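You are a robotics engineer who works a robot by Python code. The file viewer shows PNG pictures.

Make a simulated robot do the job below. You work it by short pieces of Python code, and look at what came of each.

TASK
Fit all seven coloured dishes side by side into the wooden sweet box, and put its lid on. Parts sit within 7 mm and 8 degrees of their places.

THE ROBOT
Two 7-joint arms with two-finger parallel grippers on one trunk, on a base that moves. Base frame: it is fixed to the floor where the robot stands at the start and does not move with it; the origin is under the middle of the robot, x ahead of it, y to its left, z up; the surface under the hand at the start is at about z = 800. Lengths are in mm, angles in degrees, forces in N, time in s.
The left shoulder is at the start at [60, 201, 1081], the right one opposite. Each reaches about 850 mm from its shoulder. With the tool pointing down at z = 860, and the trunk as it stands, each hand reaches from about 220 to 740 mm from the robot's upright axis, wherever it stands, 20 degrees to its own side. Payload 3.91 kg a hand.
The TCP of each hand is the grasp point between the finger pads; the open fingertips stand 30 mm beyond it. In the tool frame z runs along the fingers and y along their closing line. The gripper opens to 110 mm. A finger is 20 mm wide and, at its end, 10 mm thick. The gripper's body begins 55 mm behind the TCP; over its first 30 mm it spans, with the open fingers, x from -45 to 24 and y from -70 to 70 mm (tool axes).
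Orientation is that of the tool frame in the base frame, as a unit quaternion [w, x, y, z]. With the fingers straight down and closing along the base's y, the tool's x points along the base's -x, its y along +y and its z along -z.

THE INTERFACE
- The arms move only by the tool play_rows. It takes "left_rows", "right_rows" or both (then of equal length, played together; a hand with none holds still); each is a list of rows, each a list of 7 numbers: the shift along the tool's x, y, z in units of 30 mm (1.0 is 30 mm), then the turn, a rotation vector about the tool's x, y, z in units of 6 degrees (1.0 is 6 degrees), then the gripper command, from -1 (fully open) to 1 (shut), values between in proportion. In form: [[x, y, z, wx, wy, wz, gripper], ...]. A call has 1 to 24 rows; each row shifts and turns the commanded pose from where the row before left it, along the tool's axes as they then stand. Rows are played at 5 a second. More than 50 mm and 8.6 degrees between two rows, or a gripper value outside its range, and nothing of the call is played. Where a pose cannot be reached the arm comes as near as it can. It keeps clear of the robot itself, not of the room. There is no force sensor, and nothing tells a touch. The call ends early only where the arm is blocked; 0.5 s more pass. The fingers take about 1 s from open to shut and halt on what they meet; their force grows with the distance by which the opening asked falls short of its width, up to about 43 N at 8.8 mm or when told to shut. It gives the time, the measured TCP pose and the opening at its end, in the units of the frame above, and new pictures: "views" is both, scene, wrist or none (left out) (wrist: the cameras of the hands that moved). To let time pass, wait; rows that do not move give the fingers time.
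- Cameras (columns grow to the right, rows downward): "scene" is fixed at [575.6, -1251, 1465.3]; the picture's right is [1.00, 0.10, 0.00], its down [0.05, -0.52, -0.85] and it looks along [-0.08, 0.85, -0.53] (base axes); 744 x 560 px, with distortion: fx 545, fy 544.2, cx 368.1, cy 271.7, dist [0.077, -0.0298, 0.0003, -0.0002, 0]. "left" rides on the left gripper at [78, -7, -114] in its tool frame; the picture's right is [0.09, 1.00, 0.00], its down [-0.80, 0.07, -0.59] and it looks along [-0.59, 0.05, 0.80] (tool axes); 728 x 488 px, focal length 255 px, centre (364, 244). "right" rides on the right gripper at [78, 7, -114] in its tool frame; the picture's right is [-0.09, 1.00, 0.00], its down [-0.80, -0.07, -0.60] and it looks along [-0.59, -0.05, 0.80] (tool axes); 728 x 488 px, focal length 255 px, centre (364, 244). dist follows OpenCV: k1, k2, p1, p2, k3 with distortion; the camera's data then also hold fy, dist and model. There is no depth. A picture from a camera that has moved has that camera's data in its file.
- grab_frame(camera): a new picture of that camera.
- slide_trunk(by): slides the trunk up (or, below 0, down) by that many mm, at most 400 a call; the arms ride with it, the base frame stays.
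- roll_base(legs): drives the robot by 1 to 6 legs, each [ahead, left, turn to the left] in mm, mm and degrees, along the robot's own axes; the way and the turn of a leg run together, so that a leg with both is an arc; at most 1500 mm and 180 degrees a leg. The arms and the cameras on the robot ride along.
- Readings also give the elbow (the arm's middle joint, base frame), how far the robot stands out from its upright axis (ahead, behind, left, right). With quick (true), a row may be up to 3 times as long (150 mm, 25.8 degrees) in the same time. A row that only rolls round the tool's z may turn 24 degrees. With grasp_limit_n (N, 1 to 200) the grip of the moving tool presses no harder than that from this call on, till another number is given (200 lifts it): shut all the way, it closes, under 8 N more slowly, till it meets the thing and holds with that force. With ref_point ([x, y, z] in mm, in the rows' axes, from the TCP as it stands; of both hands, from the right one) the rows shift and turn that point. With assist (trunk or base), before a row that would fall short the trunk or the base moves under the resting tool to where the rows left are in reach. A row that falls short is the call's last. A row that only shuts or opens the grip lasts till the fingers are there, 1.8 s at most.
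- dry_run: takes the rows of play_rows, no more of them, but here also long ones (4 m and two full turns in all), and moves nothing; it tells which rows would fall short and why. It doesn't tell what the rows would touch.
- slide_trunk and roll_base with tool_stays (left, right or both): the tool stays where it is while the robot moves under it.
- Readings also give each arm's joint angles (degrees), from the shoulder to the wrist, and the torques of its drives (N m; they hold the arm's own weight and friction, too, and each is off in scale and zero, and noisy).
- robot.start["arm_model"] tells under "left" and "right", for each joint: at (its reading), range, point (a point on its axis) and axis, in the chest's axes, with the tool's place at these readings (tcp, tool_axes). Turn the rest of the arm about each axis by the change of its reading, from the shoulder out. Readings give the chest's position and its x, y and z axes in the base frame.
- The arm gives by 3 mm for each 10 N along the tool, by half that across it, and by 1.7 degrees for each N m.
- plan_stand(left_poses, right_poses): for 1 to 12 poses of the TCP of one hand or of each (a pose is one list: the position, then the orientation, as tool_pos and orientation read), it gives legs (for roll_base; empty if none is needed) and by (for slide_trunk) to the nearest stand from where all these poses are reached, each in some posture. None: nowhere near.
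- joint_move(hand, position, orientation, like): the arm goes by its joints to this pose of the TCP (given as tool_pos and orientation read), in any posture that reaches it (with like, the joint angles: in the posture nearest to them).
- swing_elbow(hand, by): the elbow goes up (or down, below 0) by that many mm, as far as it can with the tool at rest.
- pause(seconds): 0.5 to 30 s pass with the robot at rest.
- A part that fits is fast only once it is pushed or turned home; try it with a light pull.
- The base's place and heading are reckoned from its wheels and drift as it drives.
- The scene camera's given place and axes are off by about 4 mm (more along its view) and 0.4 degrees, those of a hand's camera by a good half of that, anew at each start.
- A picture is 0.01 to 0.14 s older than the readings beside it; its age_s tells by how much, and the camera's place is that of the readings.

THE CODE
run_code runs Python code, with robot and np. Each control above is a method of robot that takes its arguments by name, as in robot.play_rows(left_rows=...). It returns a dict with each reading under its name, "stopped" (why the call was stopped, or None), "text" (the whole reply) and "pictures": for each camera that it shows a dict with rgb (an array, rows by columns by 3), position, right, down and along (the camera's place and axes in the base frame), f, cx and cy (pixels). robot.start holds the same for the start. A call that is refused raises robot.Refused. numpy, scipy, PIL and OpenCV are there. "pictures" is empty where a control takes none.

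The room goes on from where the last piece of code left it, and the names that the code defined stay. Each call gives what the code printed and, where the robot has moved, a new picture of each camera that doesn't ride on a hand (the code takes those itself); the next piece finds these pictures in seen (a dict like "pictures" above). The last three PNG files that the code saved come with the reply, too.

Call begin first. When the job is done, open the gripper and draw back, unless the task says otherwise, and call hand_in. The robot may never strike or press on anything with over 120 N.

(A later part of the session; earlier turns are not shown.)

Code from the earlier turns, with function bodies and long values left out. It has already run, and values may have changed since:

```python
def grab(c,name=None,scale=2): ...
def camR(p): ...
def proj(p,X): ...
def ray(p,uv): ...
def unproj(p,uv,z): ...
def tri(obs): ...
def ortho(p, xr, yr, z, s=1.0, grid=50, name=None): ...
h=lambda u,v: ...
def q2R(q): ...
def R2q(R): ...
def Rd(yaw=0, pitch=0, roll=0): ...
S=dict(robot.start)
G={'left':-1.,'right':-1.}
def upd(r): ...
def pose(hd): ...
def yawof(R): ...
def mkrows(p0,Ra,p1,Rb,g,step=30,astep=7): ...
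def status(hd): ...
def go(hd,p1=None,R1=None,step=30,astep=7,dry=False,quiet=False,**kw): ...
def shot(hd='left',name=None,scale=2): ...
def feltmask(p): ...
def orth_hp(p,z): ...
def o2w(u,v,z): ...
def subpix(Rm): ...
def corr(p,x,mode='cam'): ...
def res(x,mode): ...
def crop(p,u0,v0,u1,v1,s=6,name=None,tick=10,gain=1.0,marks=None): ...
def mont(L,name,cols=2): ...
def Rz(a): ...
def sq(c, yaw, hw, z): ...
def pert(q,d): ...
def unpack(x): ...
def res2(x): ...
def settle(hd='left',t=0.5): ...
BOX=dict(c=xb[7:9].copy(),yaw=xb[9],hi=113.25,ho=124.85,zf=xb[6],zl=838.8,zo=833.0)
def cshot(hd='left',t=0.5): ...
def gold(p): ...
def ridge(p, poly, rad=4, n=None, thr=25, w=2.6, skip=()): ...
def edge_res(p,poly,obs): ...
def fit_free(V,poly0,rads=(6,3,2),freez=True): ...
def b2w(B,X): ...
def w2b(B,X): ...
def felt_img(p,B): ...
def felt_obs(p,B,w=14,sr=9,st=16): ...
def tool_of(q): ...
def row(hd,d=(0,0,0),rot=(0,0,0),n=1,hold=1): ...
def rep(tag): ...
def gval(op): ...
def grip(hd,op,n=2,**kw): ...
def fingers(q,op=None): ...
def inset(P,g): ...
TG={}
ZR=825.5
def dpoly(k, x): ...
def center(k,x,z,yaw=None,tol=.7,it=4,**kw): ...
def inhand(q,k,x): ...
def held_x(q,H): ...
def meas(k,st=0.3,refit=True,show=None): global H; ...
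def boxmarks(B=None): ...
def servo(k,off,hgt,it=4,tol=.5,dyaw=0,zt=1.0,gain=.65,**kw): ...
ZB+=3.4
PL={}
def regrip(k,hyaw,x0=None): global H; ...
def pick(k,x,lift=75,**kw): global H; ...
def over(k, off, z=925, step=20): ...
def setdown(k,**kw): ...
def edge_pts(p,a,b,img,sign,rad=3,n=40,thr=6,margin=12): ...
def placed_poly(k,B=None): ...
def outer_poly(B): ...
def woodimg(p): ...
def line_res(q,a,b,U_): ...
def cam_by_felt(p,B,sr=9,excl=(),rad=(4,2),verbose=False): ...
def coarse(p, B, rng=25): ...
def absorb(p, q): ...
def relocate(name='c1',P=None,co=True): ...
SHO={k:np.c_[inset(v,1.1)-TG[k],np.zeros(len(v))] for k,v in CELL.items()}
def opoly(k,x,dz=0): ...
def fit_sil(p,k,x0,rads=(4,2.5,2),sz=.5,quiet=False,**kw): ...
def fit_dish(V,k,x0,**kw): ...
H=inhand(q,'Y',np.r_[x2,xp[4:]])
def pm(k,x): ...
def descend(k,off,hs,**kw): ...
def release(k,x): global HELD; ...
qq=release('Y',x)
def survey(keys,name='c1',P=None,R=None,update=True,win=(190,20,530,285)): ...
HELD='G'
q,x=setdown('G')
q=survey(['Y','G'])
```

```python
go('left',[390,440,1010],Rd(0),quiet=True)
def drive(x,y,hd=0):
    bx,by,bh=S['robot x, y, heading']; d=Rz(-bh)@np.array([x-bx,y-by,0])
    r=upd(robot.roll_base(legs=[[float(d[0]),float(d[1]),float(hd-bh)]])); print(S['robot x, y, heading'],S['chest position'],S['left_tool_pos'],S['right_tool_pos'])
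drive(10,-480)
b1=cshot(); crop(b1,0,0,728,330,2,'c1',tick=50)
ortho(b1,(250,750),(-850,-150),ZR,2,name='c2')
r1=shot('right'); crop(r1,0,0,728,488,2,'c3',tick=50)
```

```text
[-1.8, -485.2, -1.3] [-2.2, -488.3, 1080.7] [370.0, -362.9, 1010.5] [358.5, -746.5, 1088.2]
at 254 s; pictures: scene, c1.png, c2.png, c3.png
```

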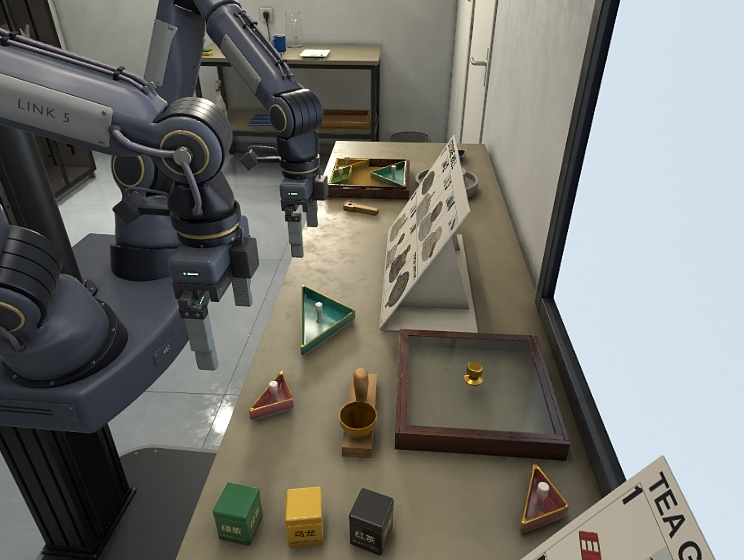

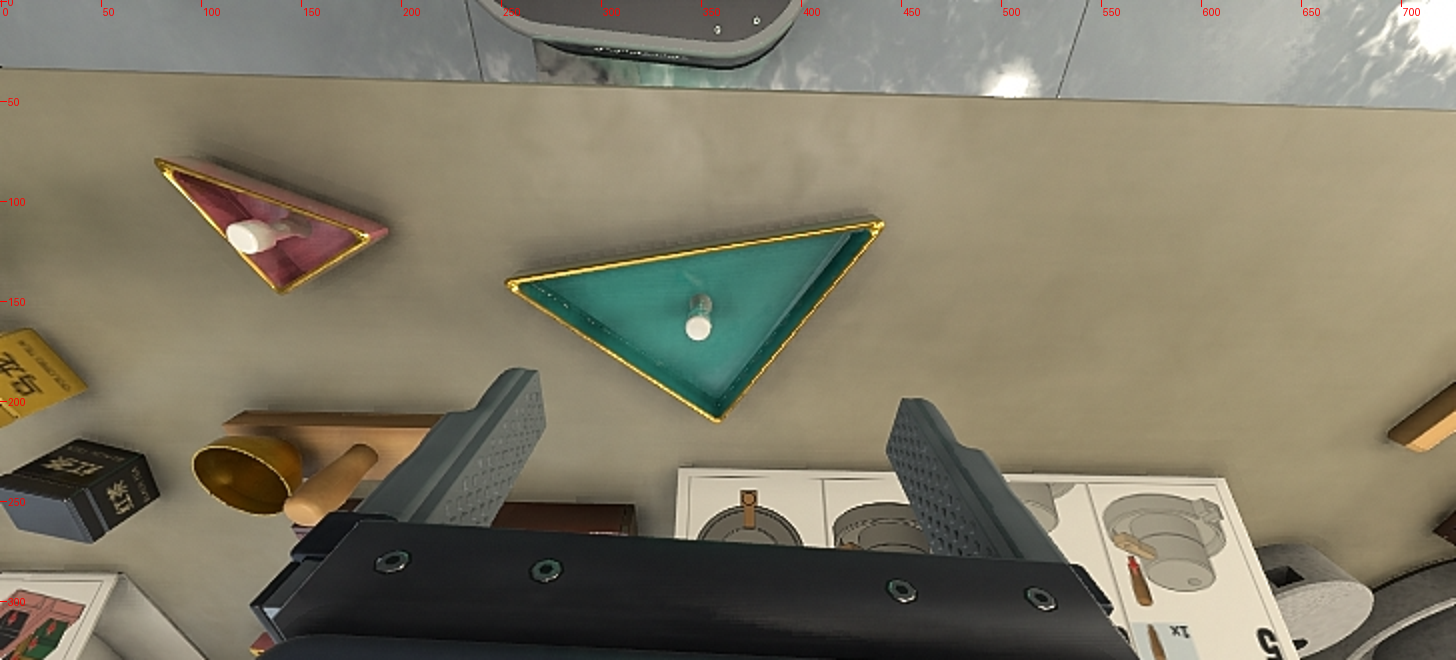

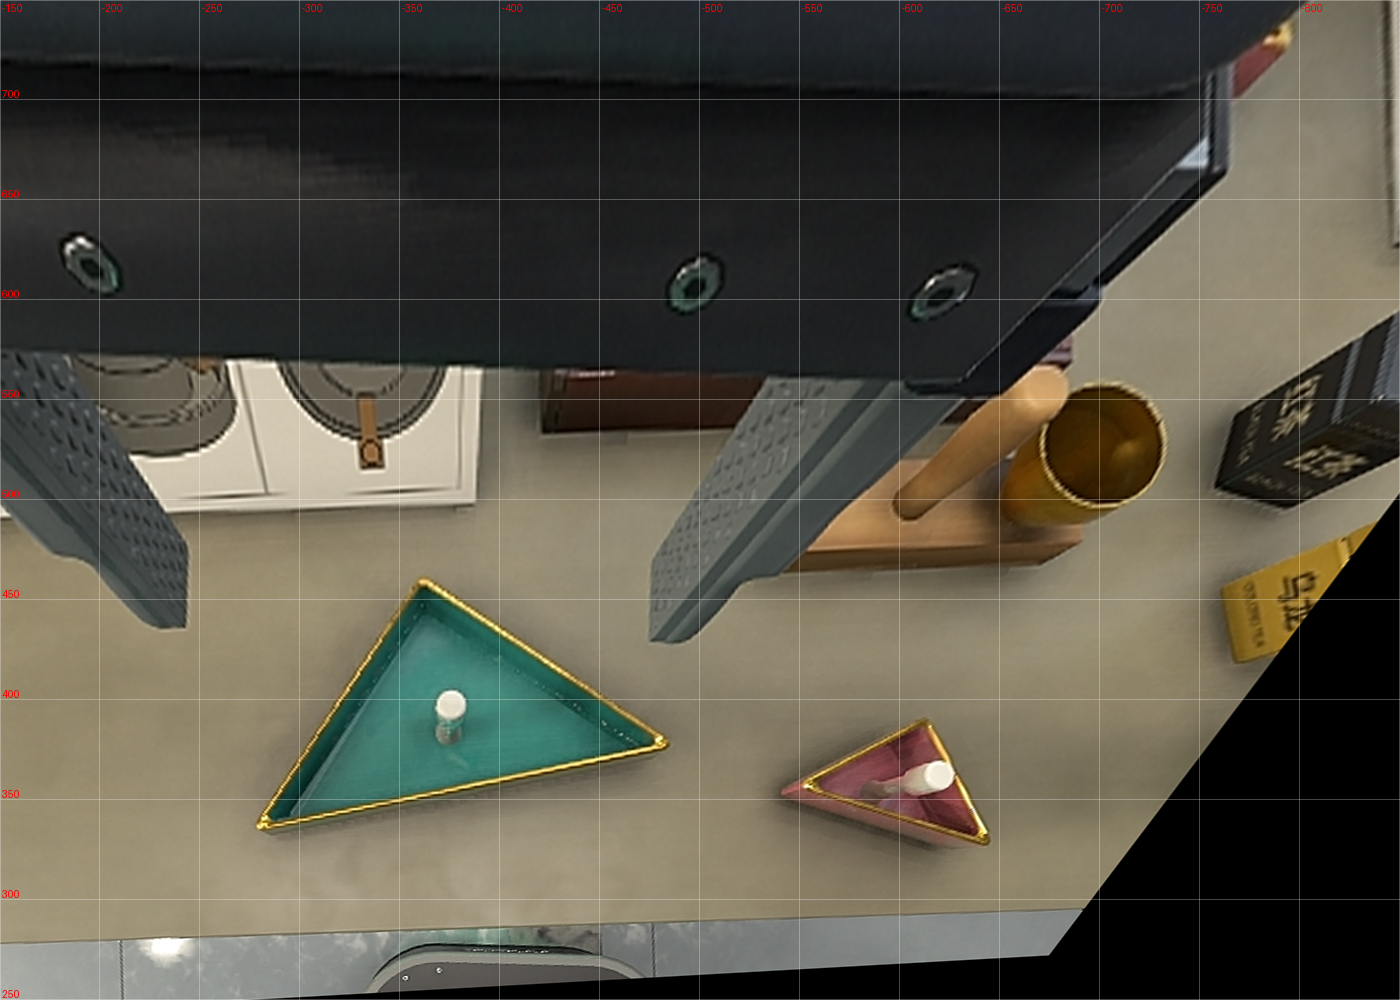

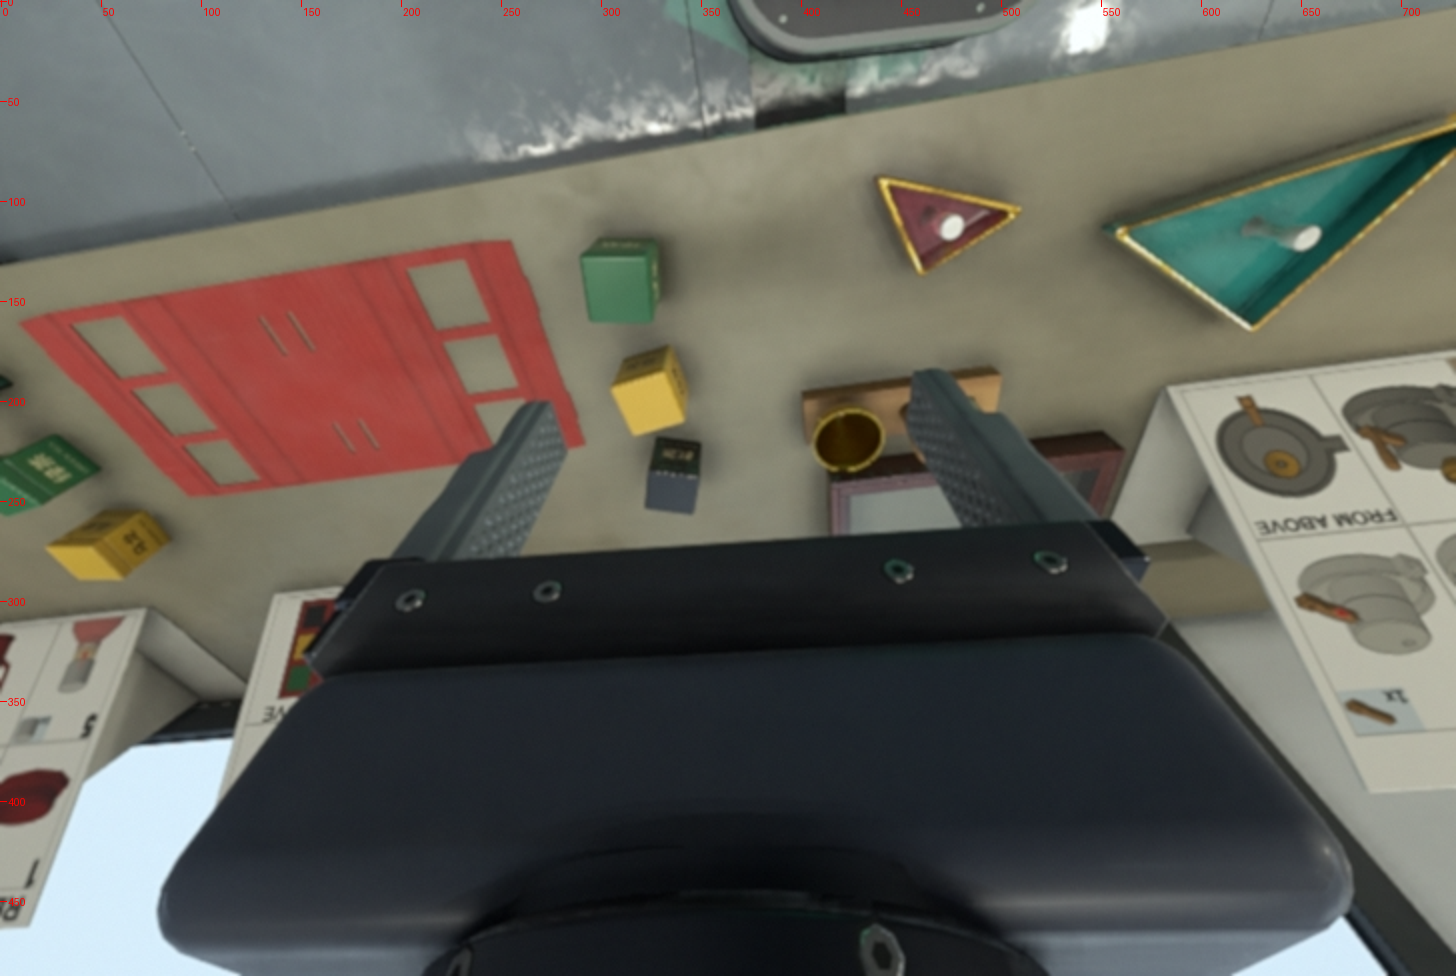

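```python
xB=fit_dish(b1,'B',[391.5,-375.2,ZR,-78.7],rads=(4,3,2))
G['left']=gval(34)
go('left',[xB[0],xB[1],905],Rd(-80))
xB=pick('B',xB,lift=95); HELD='B'
```

```text
B fit [ 391.35 -374.57  825.54  -78.46] n/edge [[50, 43, 70]] mad 0.05
left t 257.0 [ 390.8 -374.1  903.5] yaw -79.9 z-axis [ 0.  0. -1.] open 33.7 J [-2.7, 36.3, 14.5, 116.9, -44.1, 42.2, -26.6] elbow [262.6, -202.6, 1340.5]
pick [ 390.4 -374.7  824.8  -78.7] err [ -0.1  -0.9 -42.7] tilt [-0.02 -0.17]
pick [ 391.1 -374.2  825.4  -78.8] err [-0.5  0.1 -0.5] tilt [ 0.   -0.17]
opening 12.8
B fit [ 392.51 -374.25  824.76  -78.72] n/edge [[15, 46, 48]] mad 0.09
H [-0.2  0.9 36.6]
slip [ 0.18 -0.07 -0.23  0.07] tilt [-0.03  0.09]
left t 265.2 [ 392.3 -374.2  955.2] yaw -79.9 z-axis [-0.006 -0.    -1.   ] open 12.8 J [-2.5, 29.6, 18.4, 114.8, -37.1, 50.7, -31.8] elbow [229.4, -194.2, 1359.6]
at 265 s; pictures: scene, m.png
```

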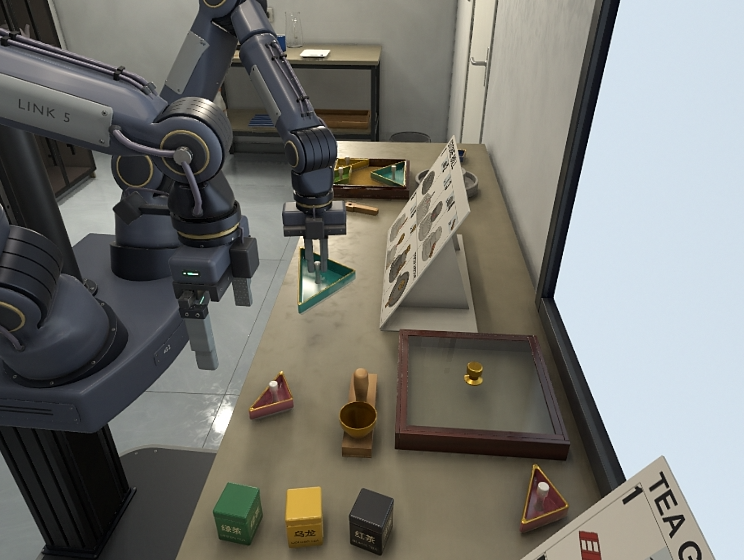

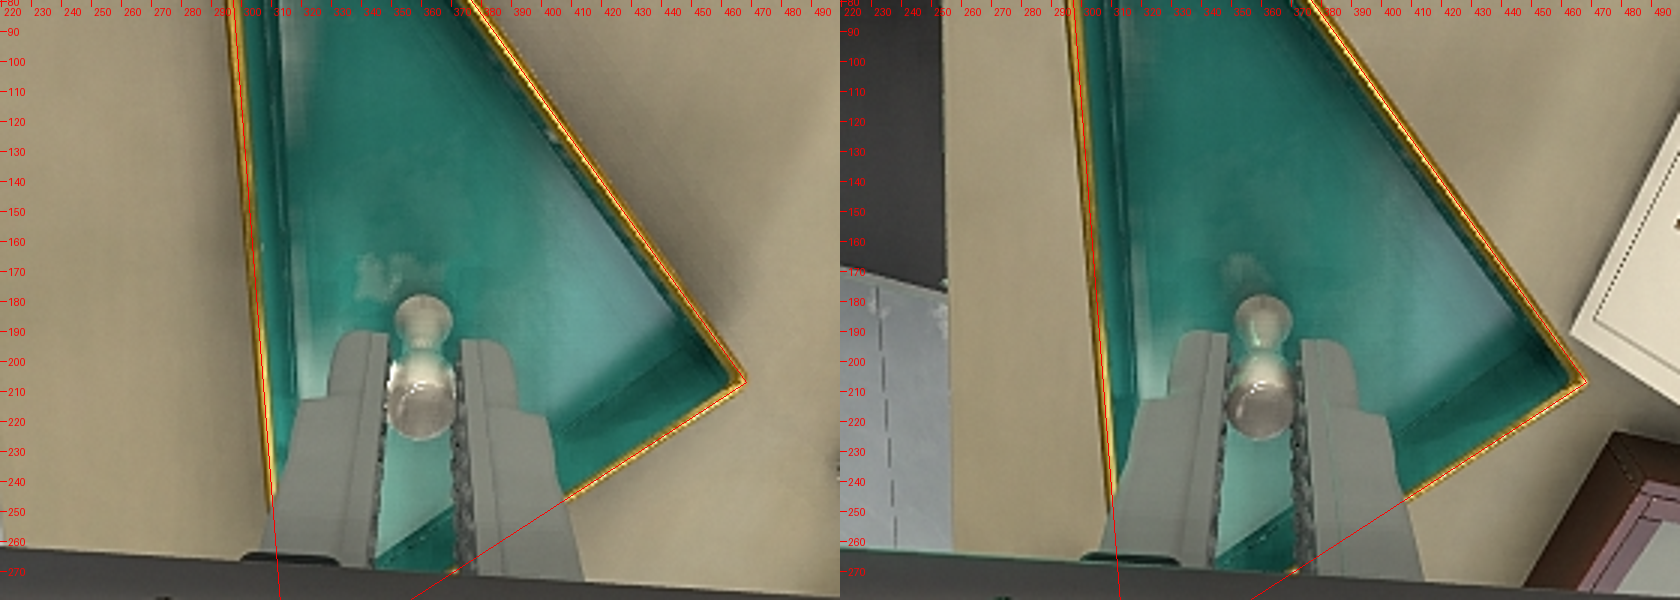

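```python
drive(0,60)
go('left',[410,290,960],Rd(-30),step=20,astep=6,quiet=True)
over('B',[0,30],z=955)
p=cshot(); b=coarse(p,BOX,rng=15); print(b)
crop(p,100,0,630,300,3,'c1',tick=50,marks=boxmarks())
```

```text
[-4.0, 77.4, 0.4] [-3.9, 75.7, 1080.6] [386.8, 198.9, 955.1] [364.3, -172.4, 1089.5]
left t 272.6 [418.  324.5 953.5] yaw 0.7 z-axis [-0.     0.004 -1.   ] open 12.8 J [1.2, 24.6, -1.0, 109.9, -27.1, 47.9, 16.9] elbow [194.3, 388.3, 1368.5]
(np.float32(0.4421458), np.float64(-4.5), np.float64(1.5), np.float64(0.0))
at 273 s; pictures: scene, c1.png
```

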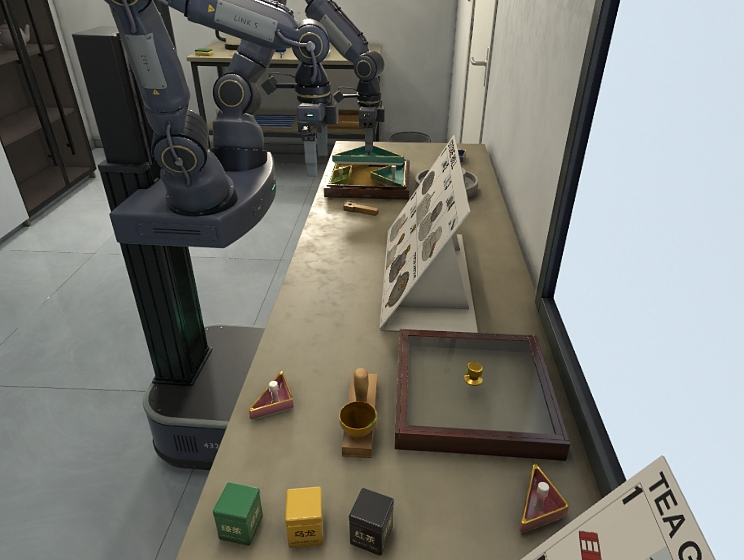

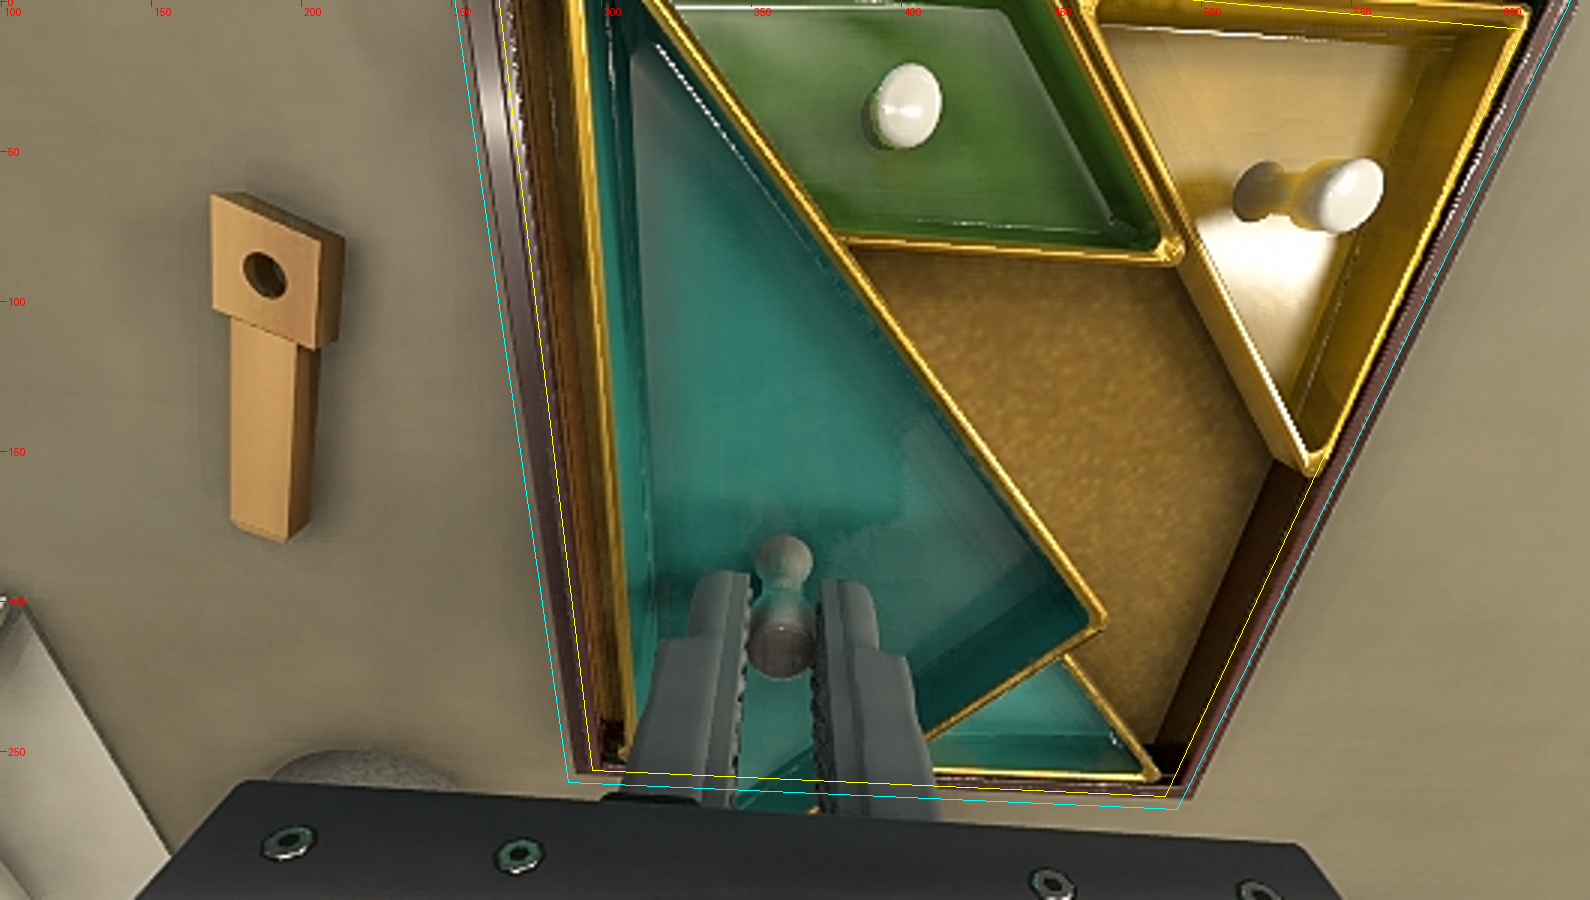

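```python
from scipy.optimize import minimize
def trunc(P,r=2.0):
    out=[];N=len(P)
    for i in range(N):
        a=P[i-1]-P[i];b=P[(i+1)%N]-P[i];a/=np.linalg.norm(a);b/=np.linalg.norm(b);ang=np.arccos(a@b)
        d=4.0 if ang<1 else 0.8
        out+= [P[i]+a*d,P[i]+b*d]
    return np.array(out)
def bpoly(k,off,yaw=0): return trunc((SHO[k]@Rz(yaw).T)[:,:2]+TG[k]+off)
def sep(P,Q):
    best=-1e9
    for A,B in((P,Q),(Q,P)):
        e=np.roll(A,-1,0)-A;n=np.c_[e[:,1],-e[:,0]];n/=np.linalg.norm(n,axis=1)[:,None]
        best=max(best,((B@n.T)-(A*n).sum(1)).min(0).max())
    return best
def clear(k,off,yaw=0):
    P=bpoly(k,np.array(off,float),yaw); c={'-x':P[:,0].min()+112.6,'+x':113.4-P[:,0].max(),'-y':P[:,1].min()+113,'+y':113.1-P[:,1].max()}
    for j in PL:
        if j!=k: c[j]=sep(P,bpoly(j,PL[j][:2]-TG[j],PL[j][3]))
    return {a:round(float(v),2) for a,v in c.items() if v<12}
def bestoff(k,lim=5):
    g=np.arange(-lim,lim+.01,.25); return max(((min(clear(k,(a,b)).values()),a,b) for a in g for b in g))
BOX['c']=BOX['c']+b[1:3]
for i in range(2):
    q,d,n=cam_by_felt(p,BOX,verbose=True); absorb(p,q); print(d.round(2))
bo=bestoff('B'); print(bo,clear('B',bo[1:])); ob=list(bo[1:])
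xp=held_x(q,H); x=fit_dish(q,'B',xp[:4],sz=.3,rads=(3,2)); print((x-xp[:4]).round(2))
over('B',ob,z=925)
q,x=servo('B',ob,32,it=3)
crop(q,230,0,530,280,5,'c1',tick=50,marks=pm('B',x)); status('left')
```

```text
felt 68 edges [(0, 39, np.float64(-0.28)), (2, 37, np.float64(0.01))] rims [14, 25, 20]
[ 0.52 -1.54 -0.67  0.2   0.03 -0.48]
felt 67 edges [(0, 39, np.float64(-0.27)), (2, 37, np.float64(0.02))] rims [14, 26, 19]
[ 0.09 -0.93 -0.69  0.21  0.03 -0.02]
(2.27, np.float64(-1.25), np.float64(1.5)) {'-x': 3.58, '+x': 6.88, '-y': 2.35, 'A': 2.27, 'G': 2.32}
B fit [418.35 324.56 916.94   2.05] n/edge [[13, 43, 48]] mad 0.15
[-0.38 -0.02  0.62  0.27]
left t 273.9 [415.8 298.3 926.1] yaw 1.1 z-axis [-0.     0.004 -1.   ] open 12.8 J [-1.7, 28.8, -1.9, 112.1, -29.0, 43.0, 23.0] elbow [217.8, 378.0, 1360.7]
B nfelt 114 dcam [-0.  -0.8 -1.   0.1  0.  -0. ] | dish-target [-0.69  1.57]  above floor 51.8  yaw -0.04 tilt [ 0.5  -0.04] | slip [-0.03 -0.15  0.05 -0.09]
B nfelt 114 dcam [ 0.2 -0.2 -0.7  0.1 -0.   0.1] | dish-target [-1.3   0.67]  above floor 34.1  yaw 0.34 tilt [-0.    0.01] | slip [-0.44 -0.2   0.21  0.25]
B nfelt 110 dcam [ 0.6  0.2 -1.   0.1 -0.   0.1] | dish-target [-1.5  0.6]  above floor 32.0  yaw 0.39 tilt [-0.04 -0.01] | slip [-0.39 -0.1   0.03  0.31]
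B nfelt 105 dcam [-0.2 -0.3 -0.8  0.1 -0.   0. ] | dish-target [-1.55  1.46]  above floor 31.8  yaw -0.07 tilt [-0.    0.06] | slip [-0.35 -0.03 -0.    0.35]
left t 278.2 [414.9 299.3 905.1] yaw 0.6 z-axis [-0.004 -0.006 -1.   ] open 12.8 J [-0.8, 31.5, -2.5, 112.5, -29.8, 39.5, 22.8] elbow [232.9, 373.5, 1351.7]
at 278 s; pictures: scene, c1.png
```

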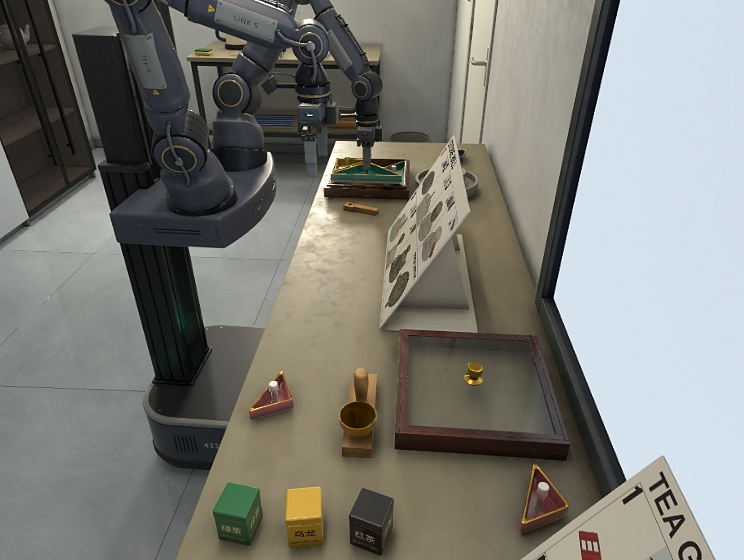

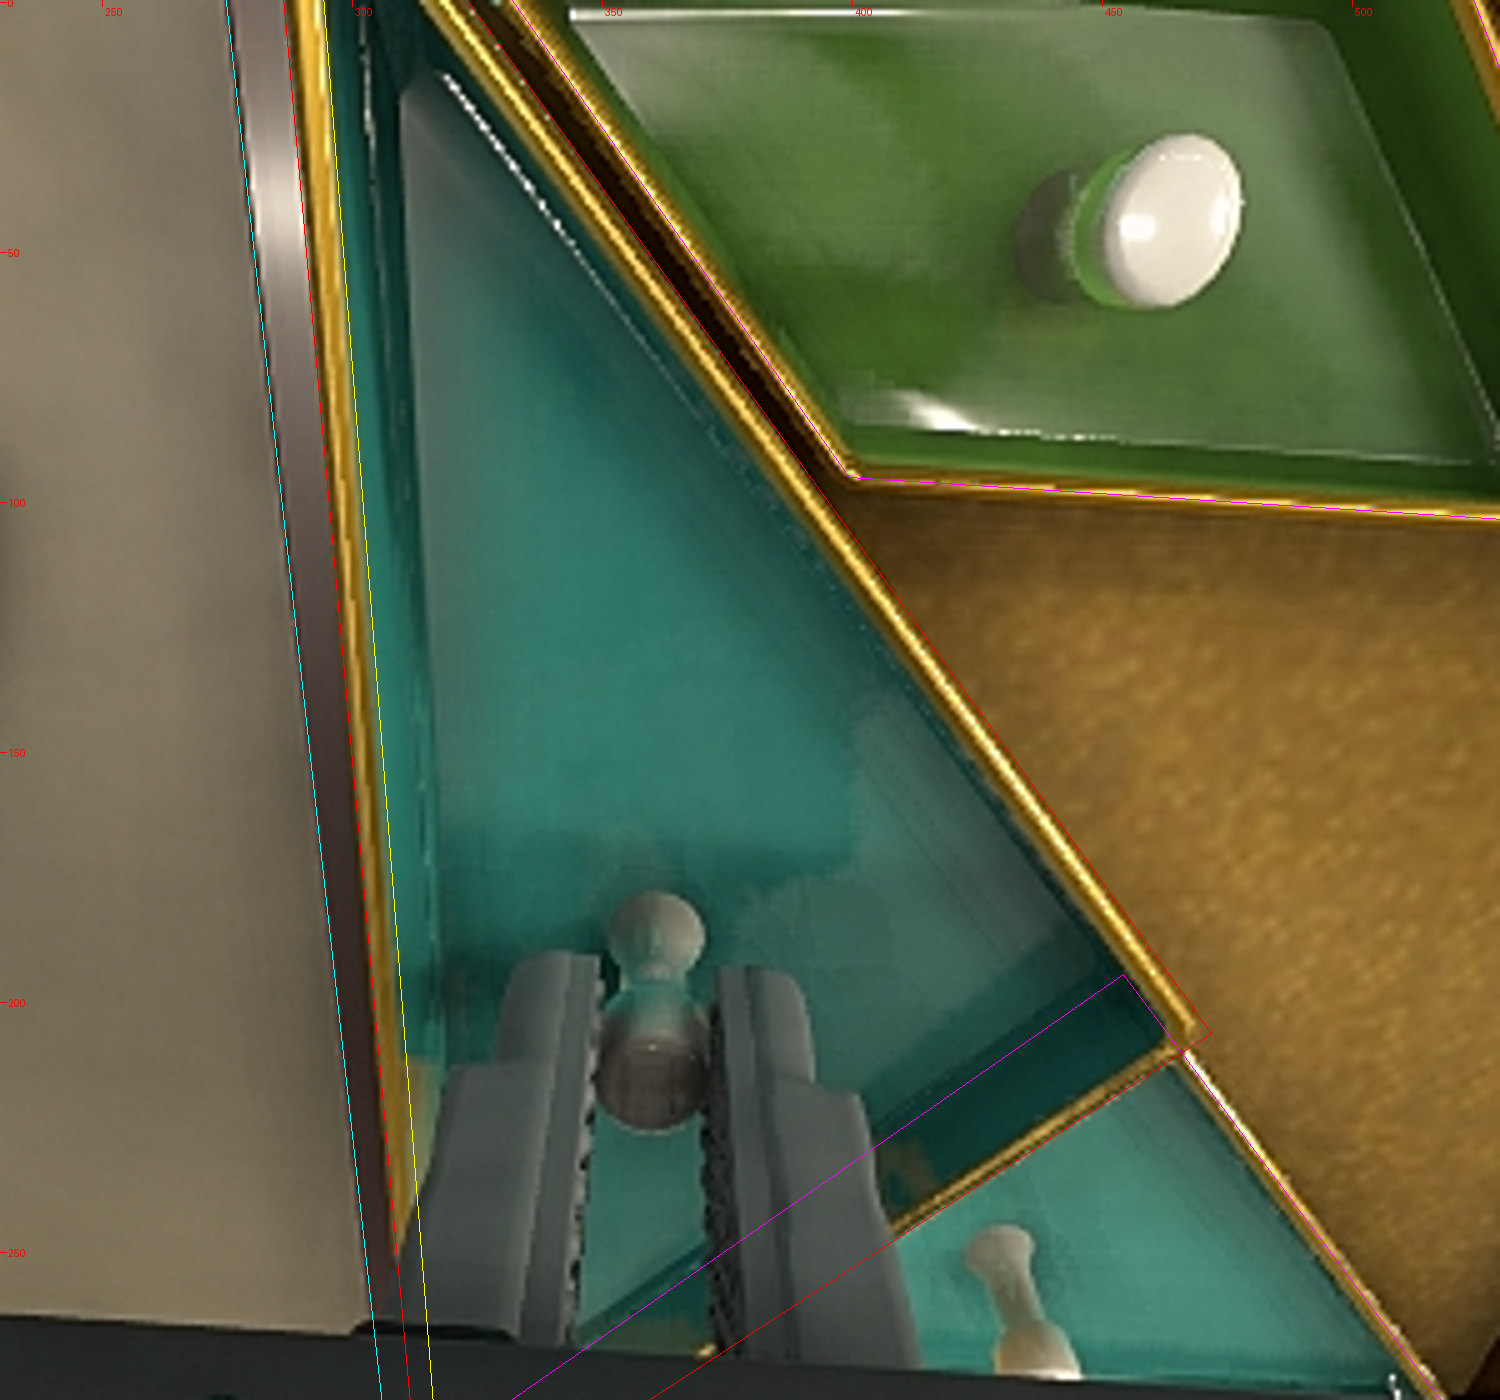

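```python
q,x,ok=descend('B',ob,[29,26,23,20,15,9,3])
crop(q,230,0,530,280,4,'c1',tick=50)
```

```text
B nfelt 109 dcam [-0.3 -0.2 -0.8  0.1 -0.   0. ] | dish-target [-1.61  1.47]  above floor 31.8  yaw -0.09 tilt [-0.03  0.06] | slip [-0.35 -0.05 -0.01  0.34]
B nfelt 110 dcam [-0.  -0.1 -0.9  0.1 -0.   0. ] | dish-target [-0.73  1.4 ]  above floor 29.3  yaw -0.09 tilt [-0.02  0.05] | slip [-0.33 -0.05 -0.02  0.32]
B nfelt 112 dcam [ 0.1 -0.4 -0.7  0.1 -0.  -0. ] | dish-target [-1.05  1.2 ]  above floor 25.6  yaw -0.11 tilt [-0.02  0.1 ] | slip [-0.31 -0.04 -0.05  0.31]
B nfelt 111 dcam [ 0.3 -0.7 -0.4  0.1  0.   0. ] | dish-target [-1.22  1.9 ]  above floor 23.8  yaw -0.10 tilt [-0.04  0.07] | slip [-0.33 -0.09 -0.02  0.31]
B nfelt 107 dcam [-0.5 -0.9 -0.5  0.1  0.  -0. ] | dish-target [-1.35  1.58]  above floor 18.9  yaw -0.09 tilt [-0.04  0.07] | slip [-0.35 -0.08 -0.01  0.34]
B nfelt 108 dcam [-0.3 -0.4 -0.3  0.1  0.   0. ] | dish-target [-1.51  0.32]  above floor 15.3  yaw -0.11 tilt [-0.01  0.09] | slip [-0.34 -0.09 -0.01  0.32]
B nfelt 108 dcam [ 0.2 -0.3 -0.3  0.   0.  -0. ] | dish-target [-1.6   1.02]  above floor 9.7  yaw -0.14 tilt [-0.03  0.09] | slip [-0.3  -0.07 -0.04  0.28]
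B nfelt 113 dcam [ 0.4  0.3 -1.   0.   0.  -0. ] | dish-target [-0.11  1.99]  above floor 3.5  yaw -0.18 tilt [-0.08  0.1 ] | slip [0.03 0.21 1.11 0.25]
at 288 s; pictures: scene, c1.png
```

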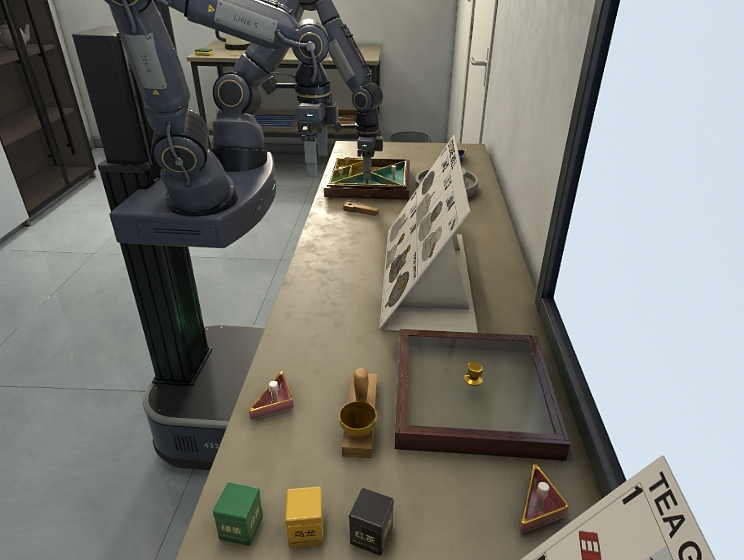

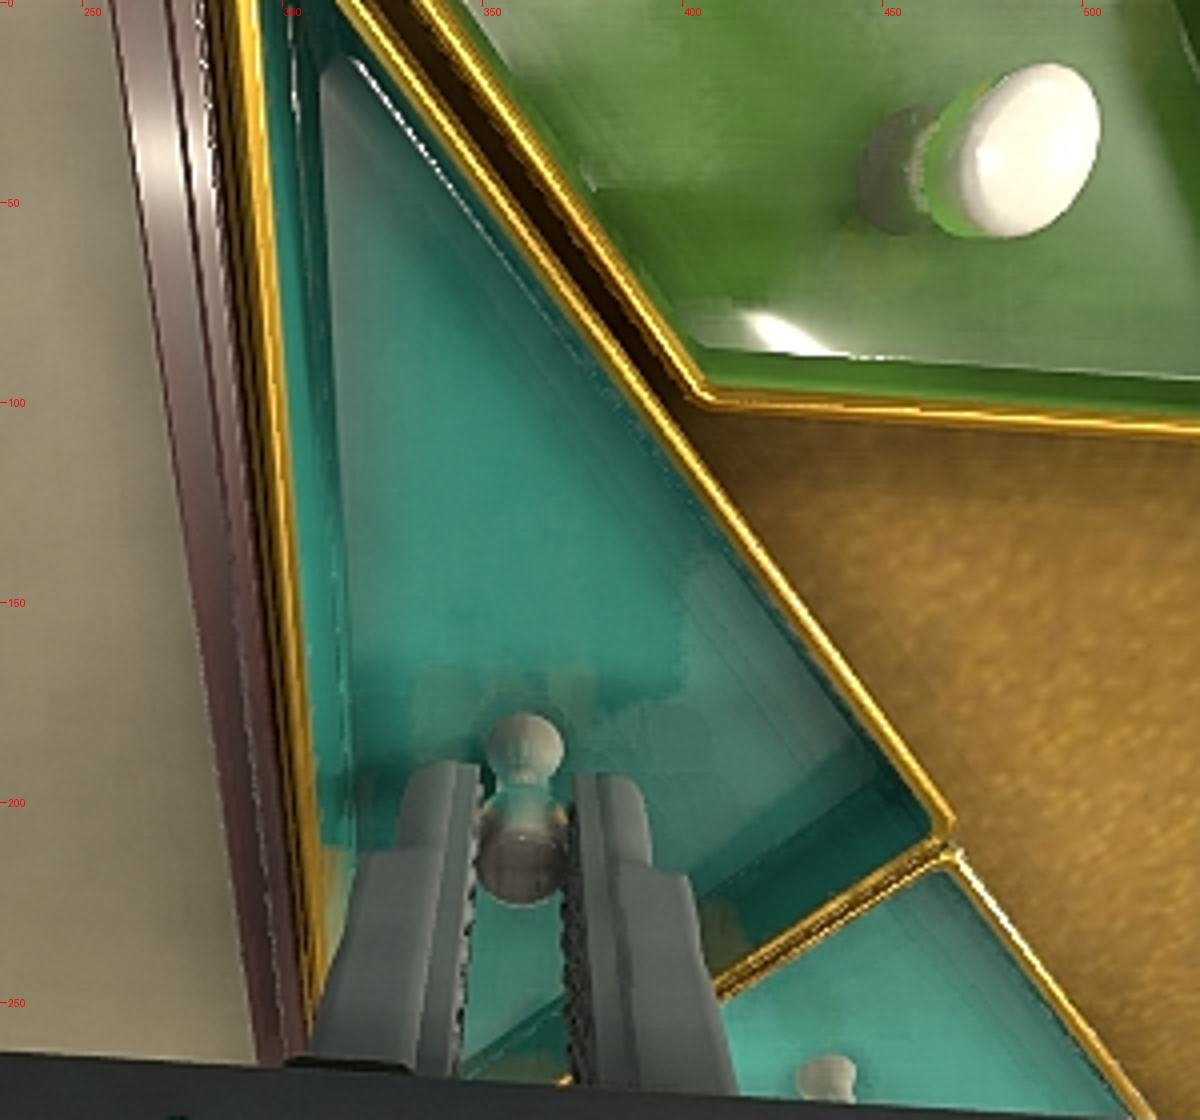

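```python
xp=held_x(q,H); xp[:4]+=[-.33,-.07,0,.32]; H=inhand(q,'B',xp)
q,x=servo('B',[1.5,-.8],1.2,it=3,tol=.4,refit=False)
def setdown(k,**kw):
    last=99
    for i in range(4):
        q,x=meas(k,**kw); hgt=x[2]-ZB
        if hgt<.45 or (hgt<1.2 and i>=2): break
        row('left',(0,0,-min(hgt+.4,2.5)))
    return q,x
q,x=setdown('B',refit=False)
release('B',x); G['left']=-1
q=survey(['B','G'])
for k in PL: print(k,clear(k,PL[k][:2]-TG[k],PL[k][3]))
```

```text
B nfelt 113 dcam [ 0.4  0.3 -0.9  0.   0.  -0. ] | dish-target [-0.46  1.7 ]  above floor 2.4  yaw -0.10 tilt [-0.08  0.09] | slip [0. 0. 0. 0.]
B nfelt 115 dcam [ 0.6 -1.3 -0.3  0.1 -0.  -0. ] | dish-target [ 0.53 -0.4 ]  above floor 2.0  yaw -0.10 tilt [-0.03  0.11] | slip [0. 0. 0. 0.]
B nfelt 108 dcam [-0.6 -0.7 -0.   0.1 -0.   0. ] | dish-target [ 1.4  -0.42]  above floor 0.8  yaw -0.10 tilt [-0.02  0.09] | slip [0. 0. 0. 0.]
B nfelt 113 dcam [-0.6 -0.6  0.   0.1 -0.   0. ] | dish-target [ 1.35 -0.43]  above floor 0.8  yaw -0.12 tilt [-0.02  0.1 ] | slip [0. 0. 0. 0.]
B nfelt 112 dcam [0.7 0.2 0.1 0.1 0.  0.1] | dish-target [1.17 0.45]  above floor -0.4  yaw -0.11 tilt [-0.04  0.09] | slip [0. 0. 0. 0.]
opening 29.9
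felt 118 edges [(0, 23, np.float64(-0.04)), (1, 40, np.float64(0.17)), (2, 30, np.float64(-0.08))] rims [27, 24]
[-0.22 -0.3  -0.35  0.05 -0.09  0.03]
B off [1.38 0.33] dz -0.0 yaw 0.02
G off [-0.22  2.76] dz -0.8 yaw -0.02
A {'+x': -0.1, '-y': 4.23, '+y': 6.33, 'B': 1.2}
G {'-x': 0.21, '-y': 8.0, 'Y': 0.72, 'B': 5.06}
Y {'-x': -0.08, '+y': 0.14, 'G': 0.72}
B {'-x': 6.23, '+x': 4.24, '-y': 1.14, 'A': 1.2, 'G': 5.06}
at 297 s; pictures: scene, c1.png
```

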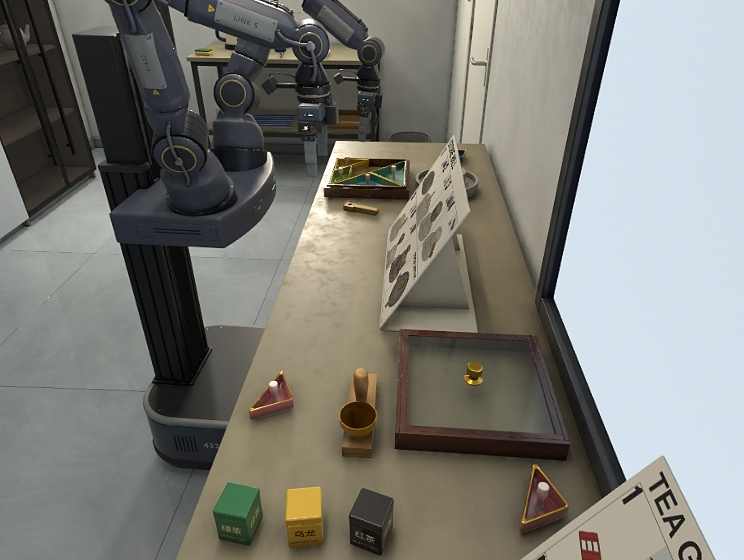

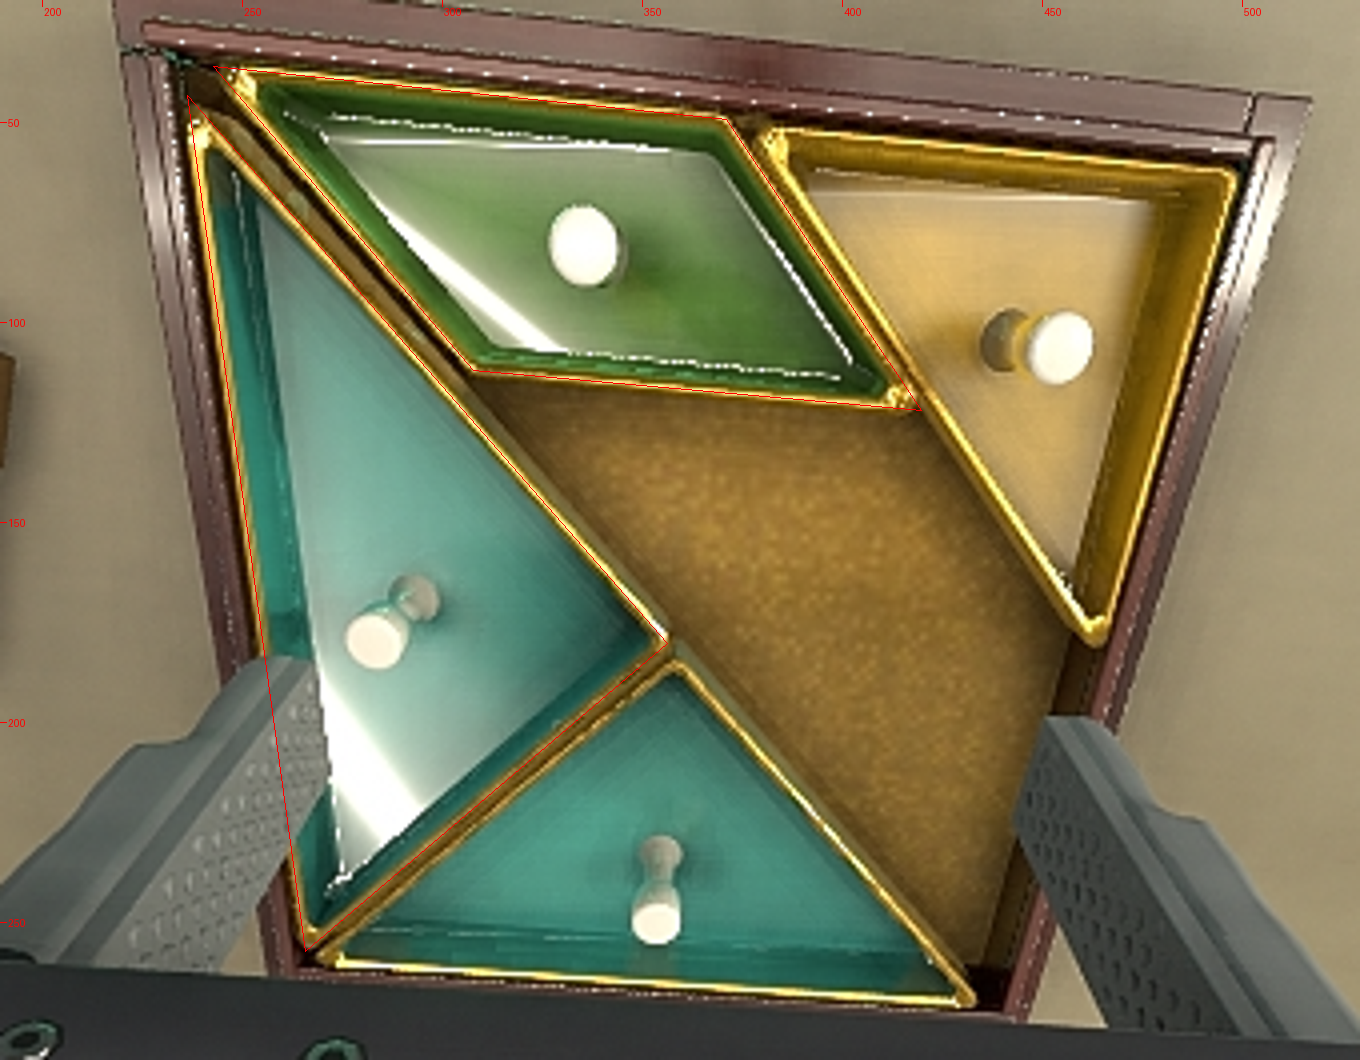

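```python
go('left',[385,230,1010],Rd(0),quiet=True)
drive(10,-740)
b2=cshot()
go('left',[520,-660,1080],Rd(0,-8)); b3=cshot()
crop(b2,0,0,728,330,2,'c1',tick=50); crop(b3,0,0,728,488,2,'c2',tick=50)
ortho(b3,(450,950),(-1000,-350),ZR,2,name='c3');
```

```text
[12.8, -751.5, 1.3] [14.6, -750.1, 1081.1] [399.6, -594.8, 1011.1] [384.3, -996.9, 1089.2]
left t 305.2 [ 519.5 -660.5 1076.4] yaw -0.3 z-axis [ 0.138 -0.    -0.99 ] open 110.1 J [-19.1, 31.5, 6.0, 85.4, -26.9, 66.4, 33.4] elbow [235.1, -502.2, 1370.7]
at 306 s; pictures: scene, c1.png, c2.png, c3.png
```

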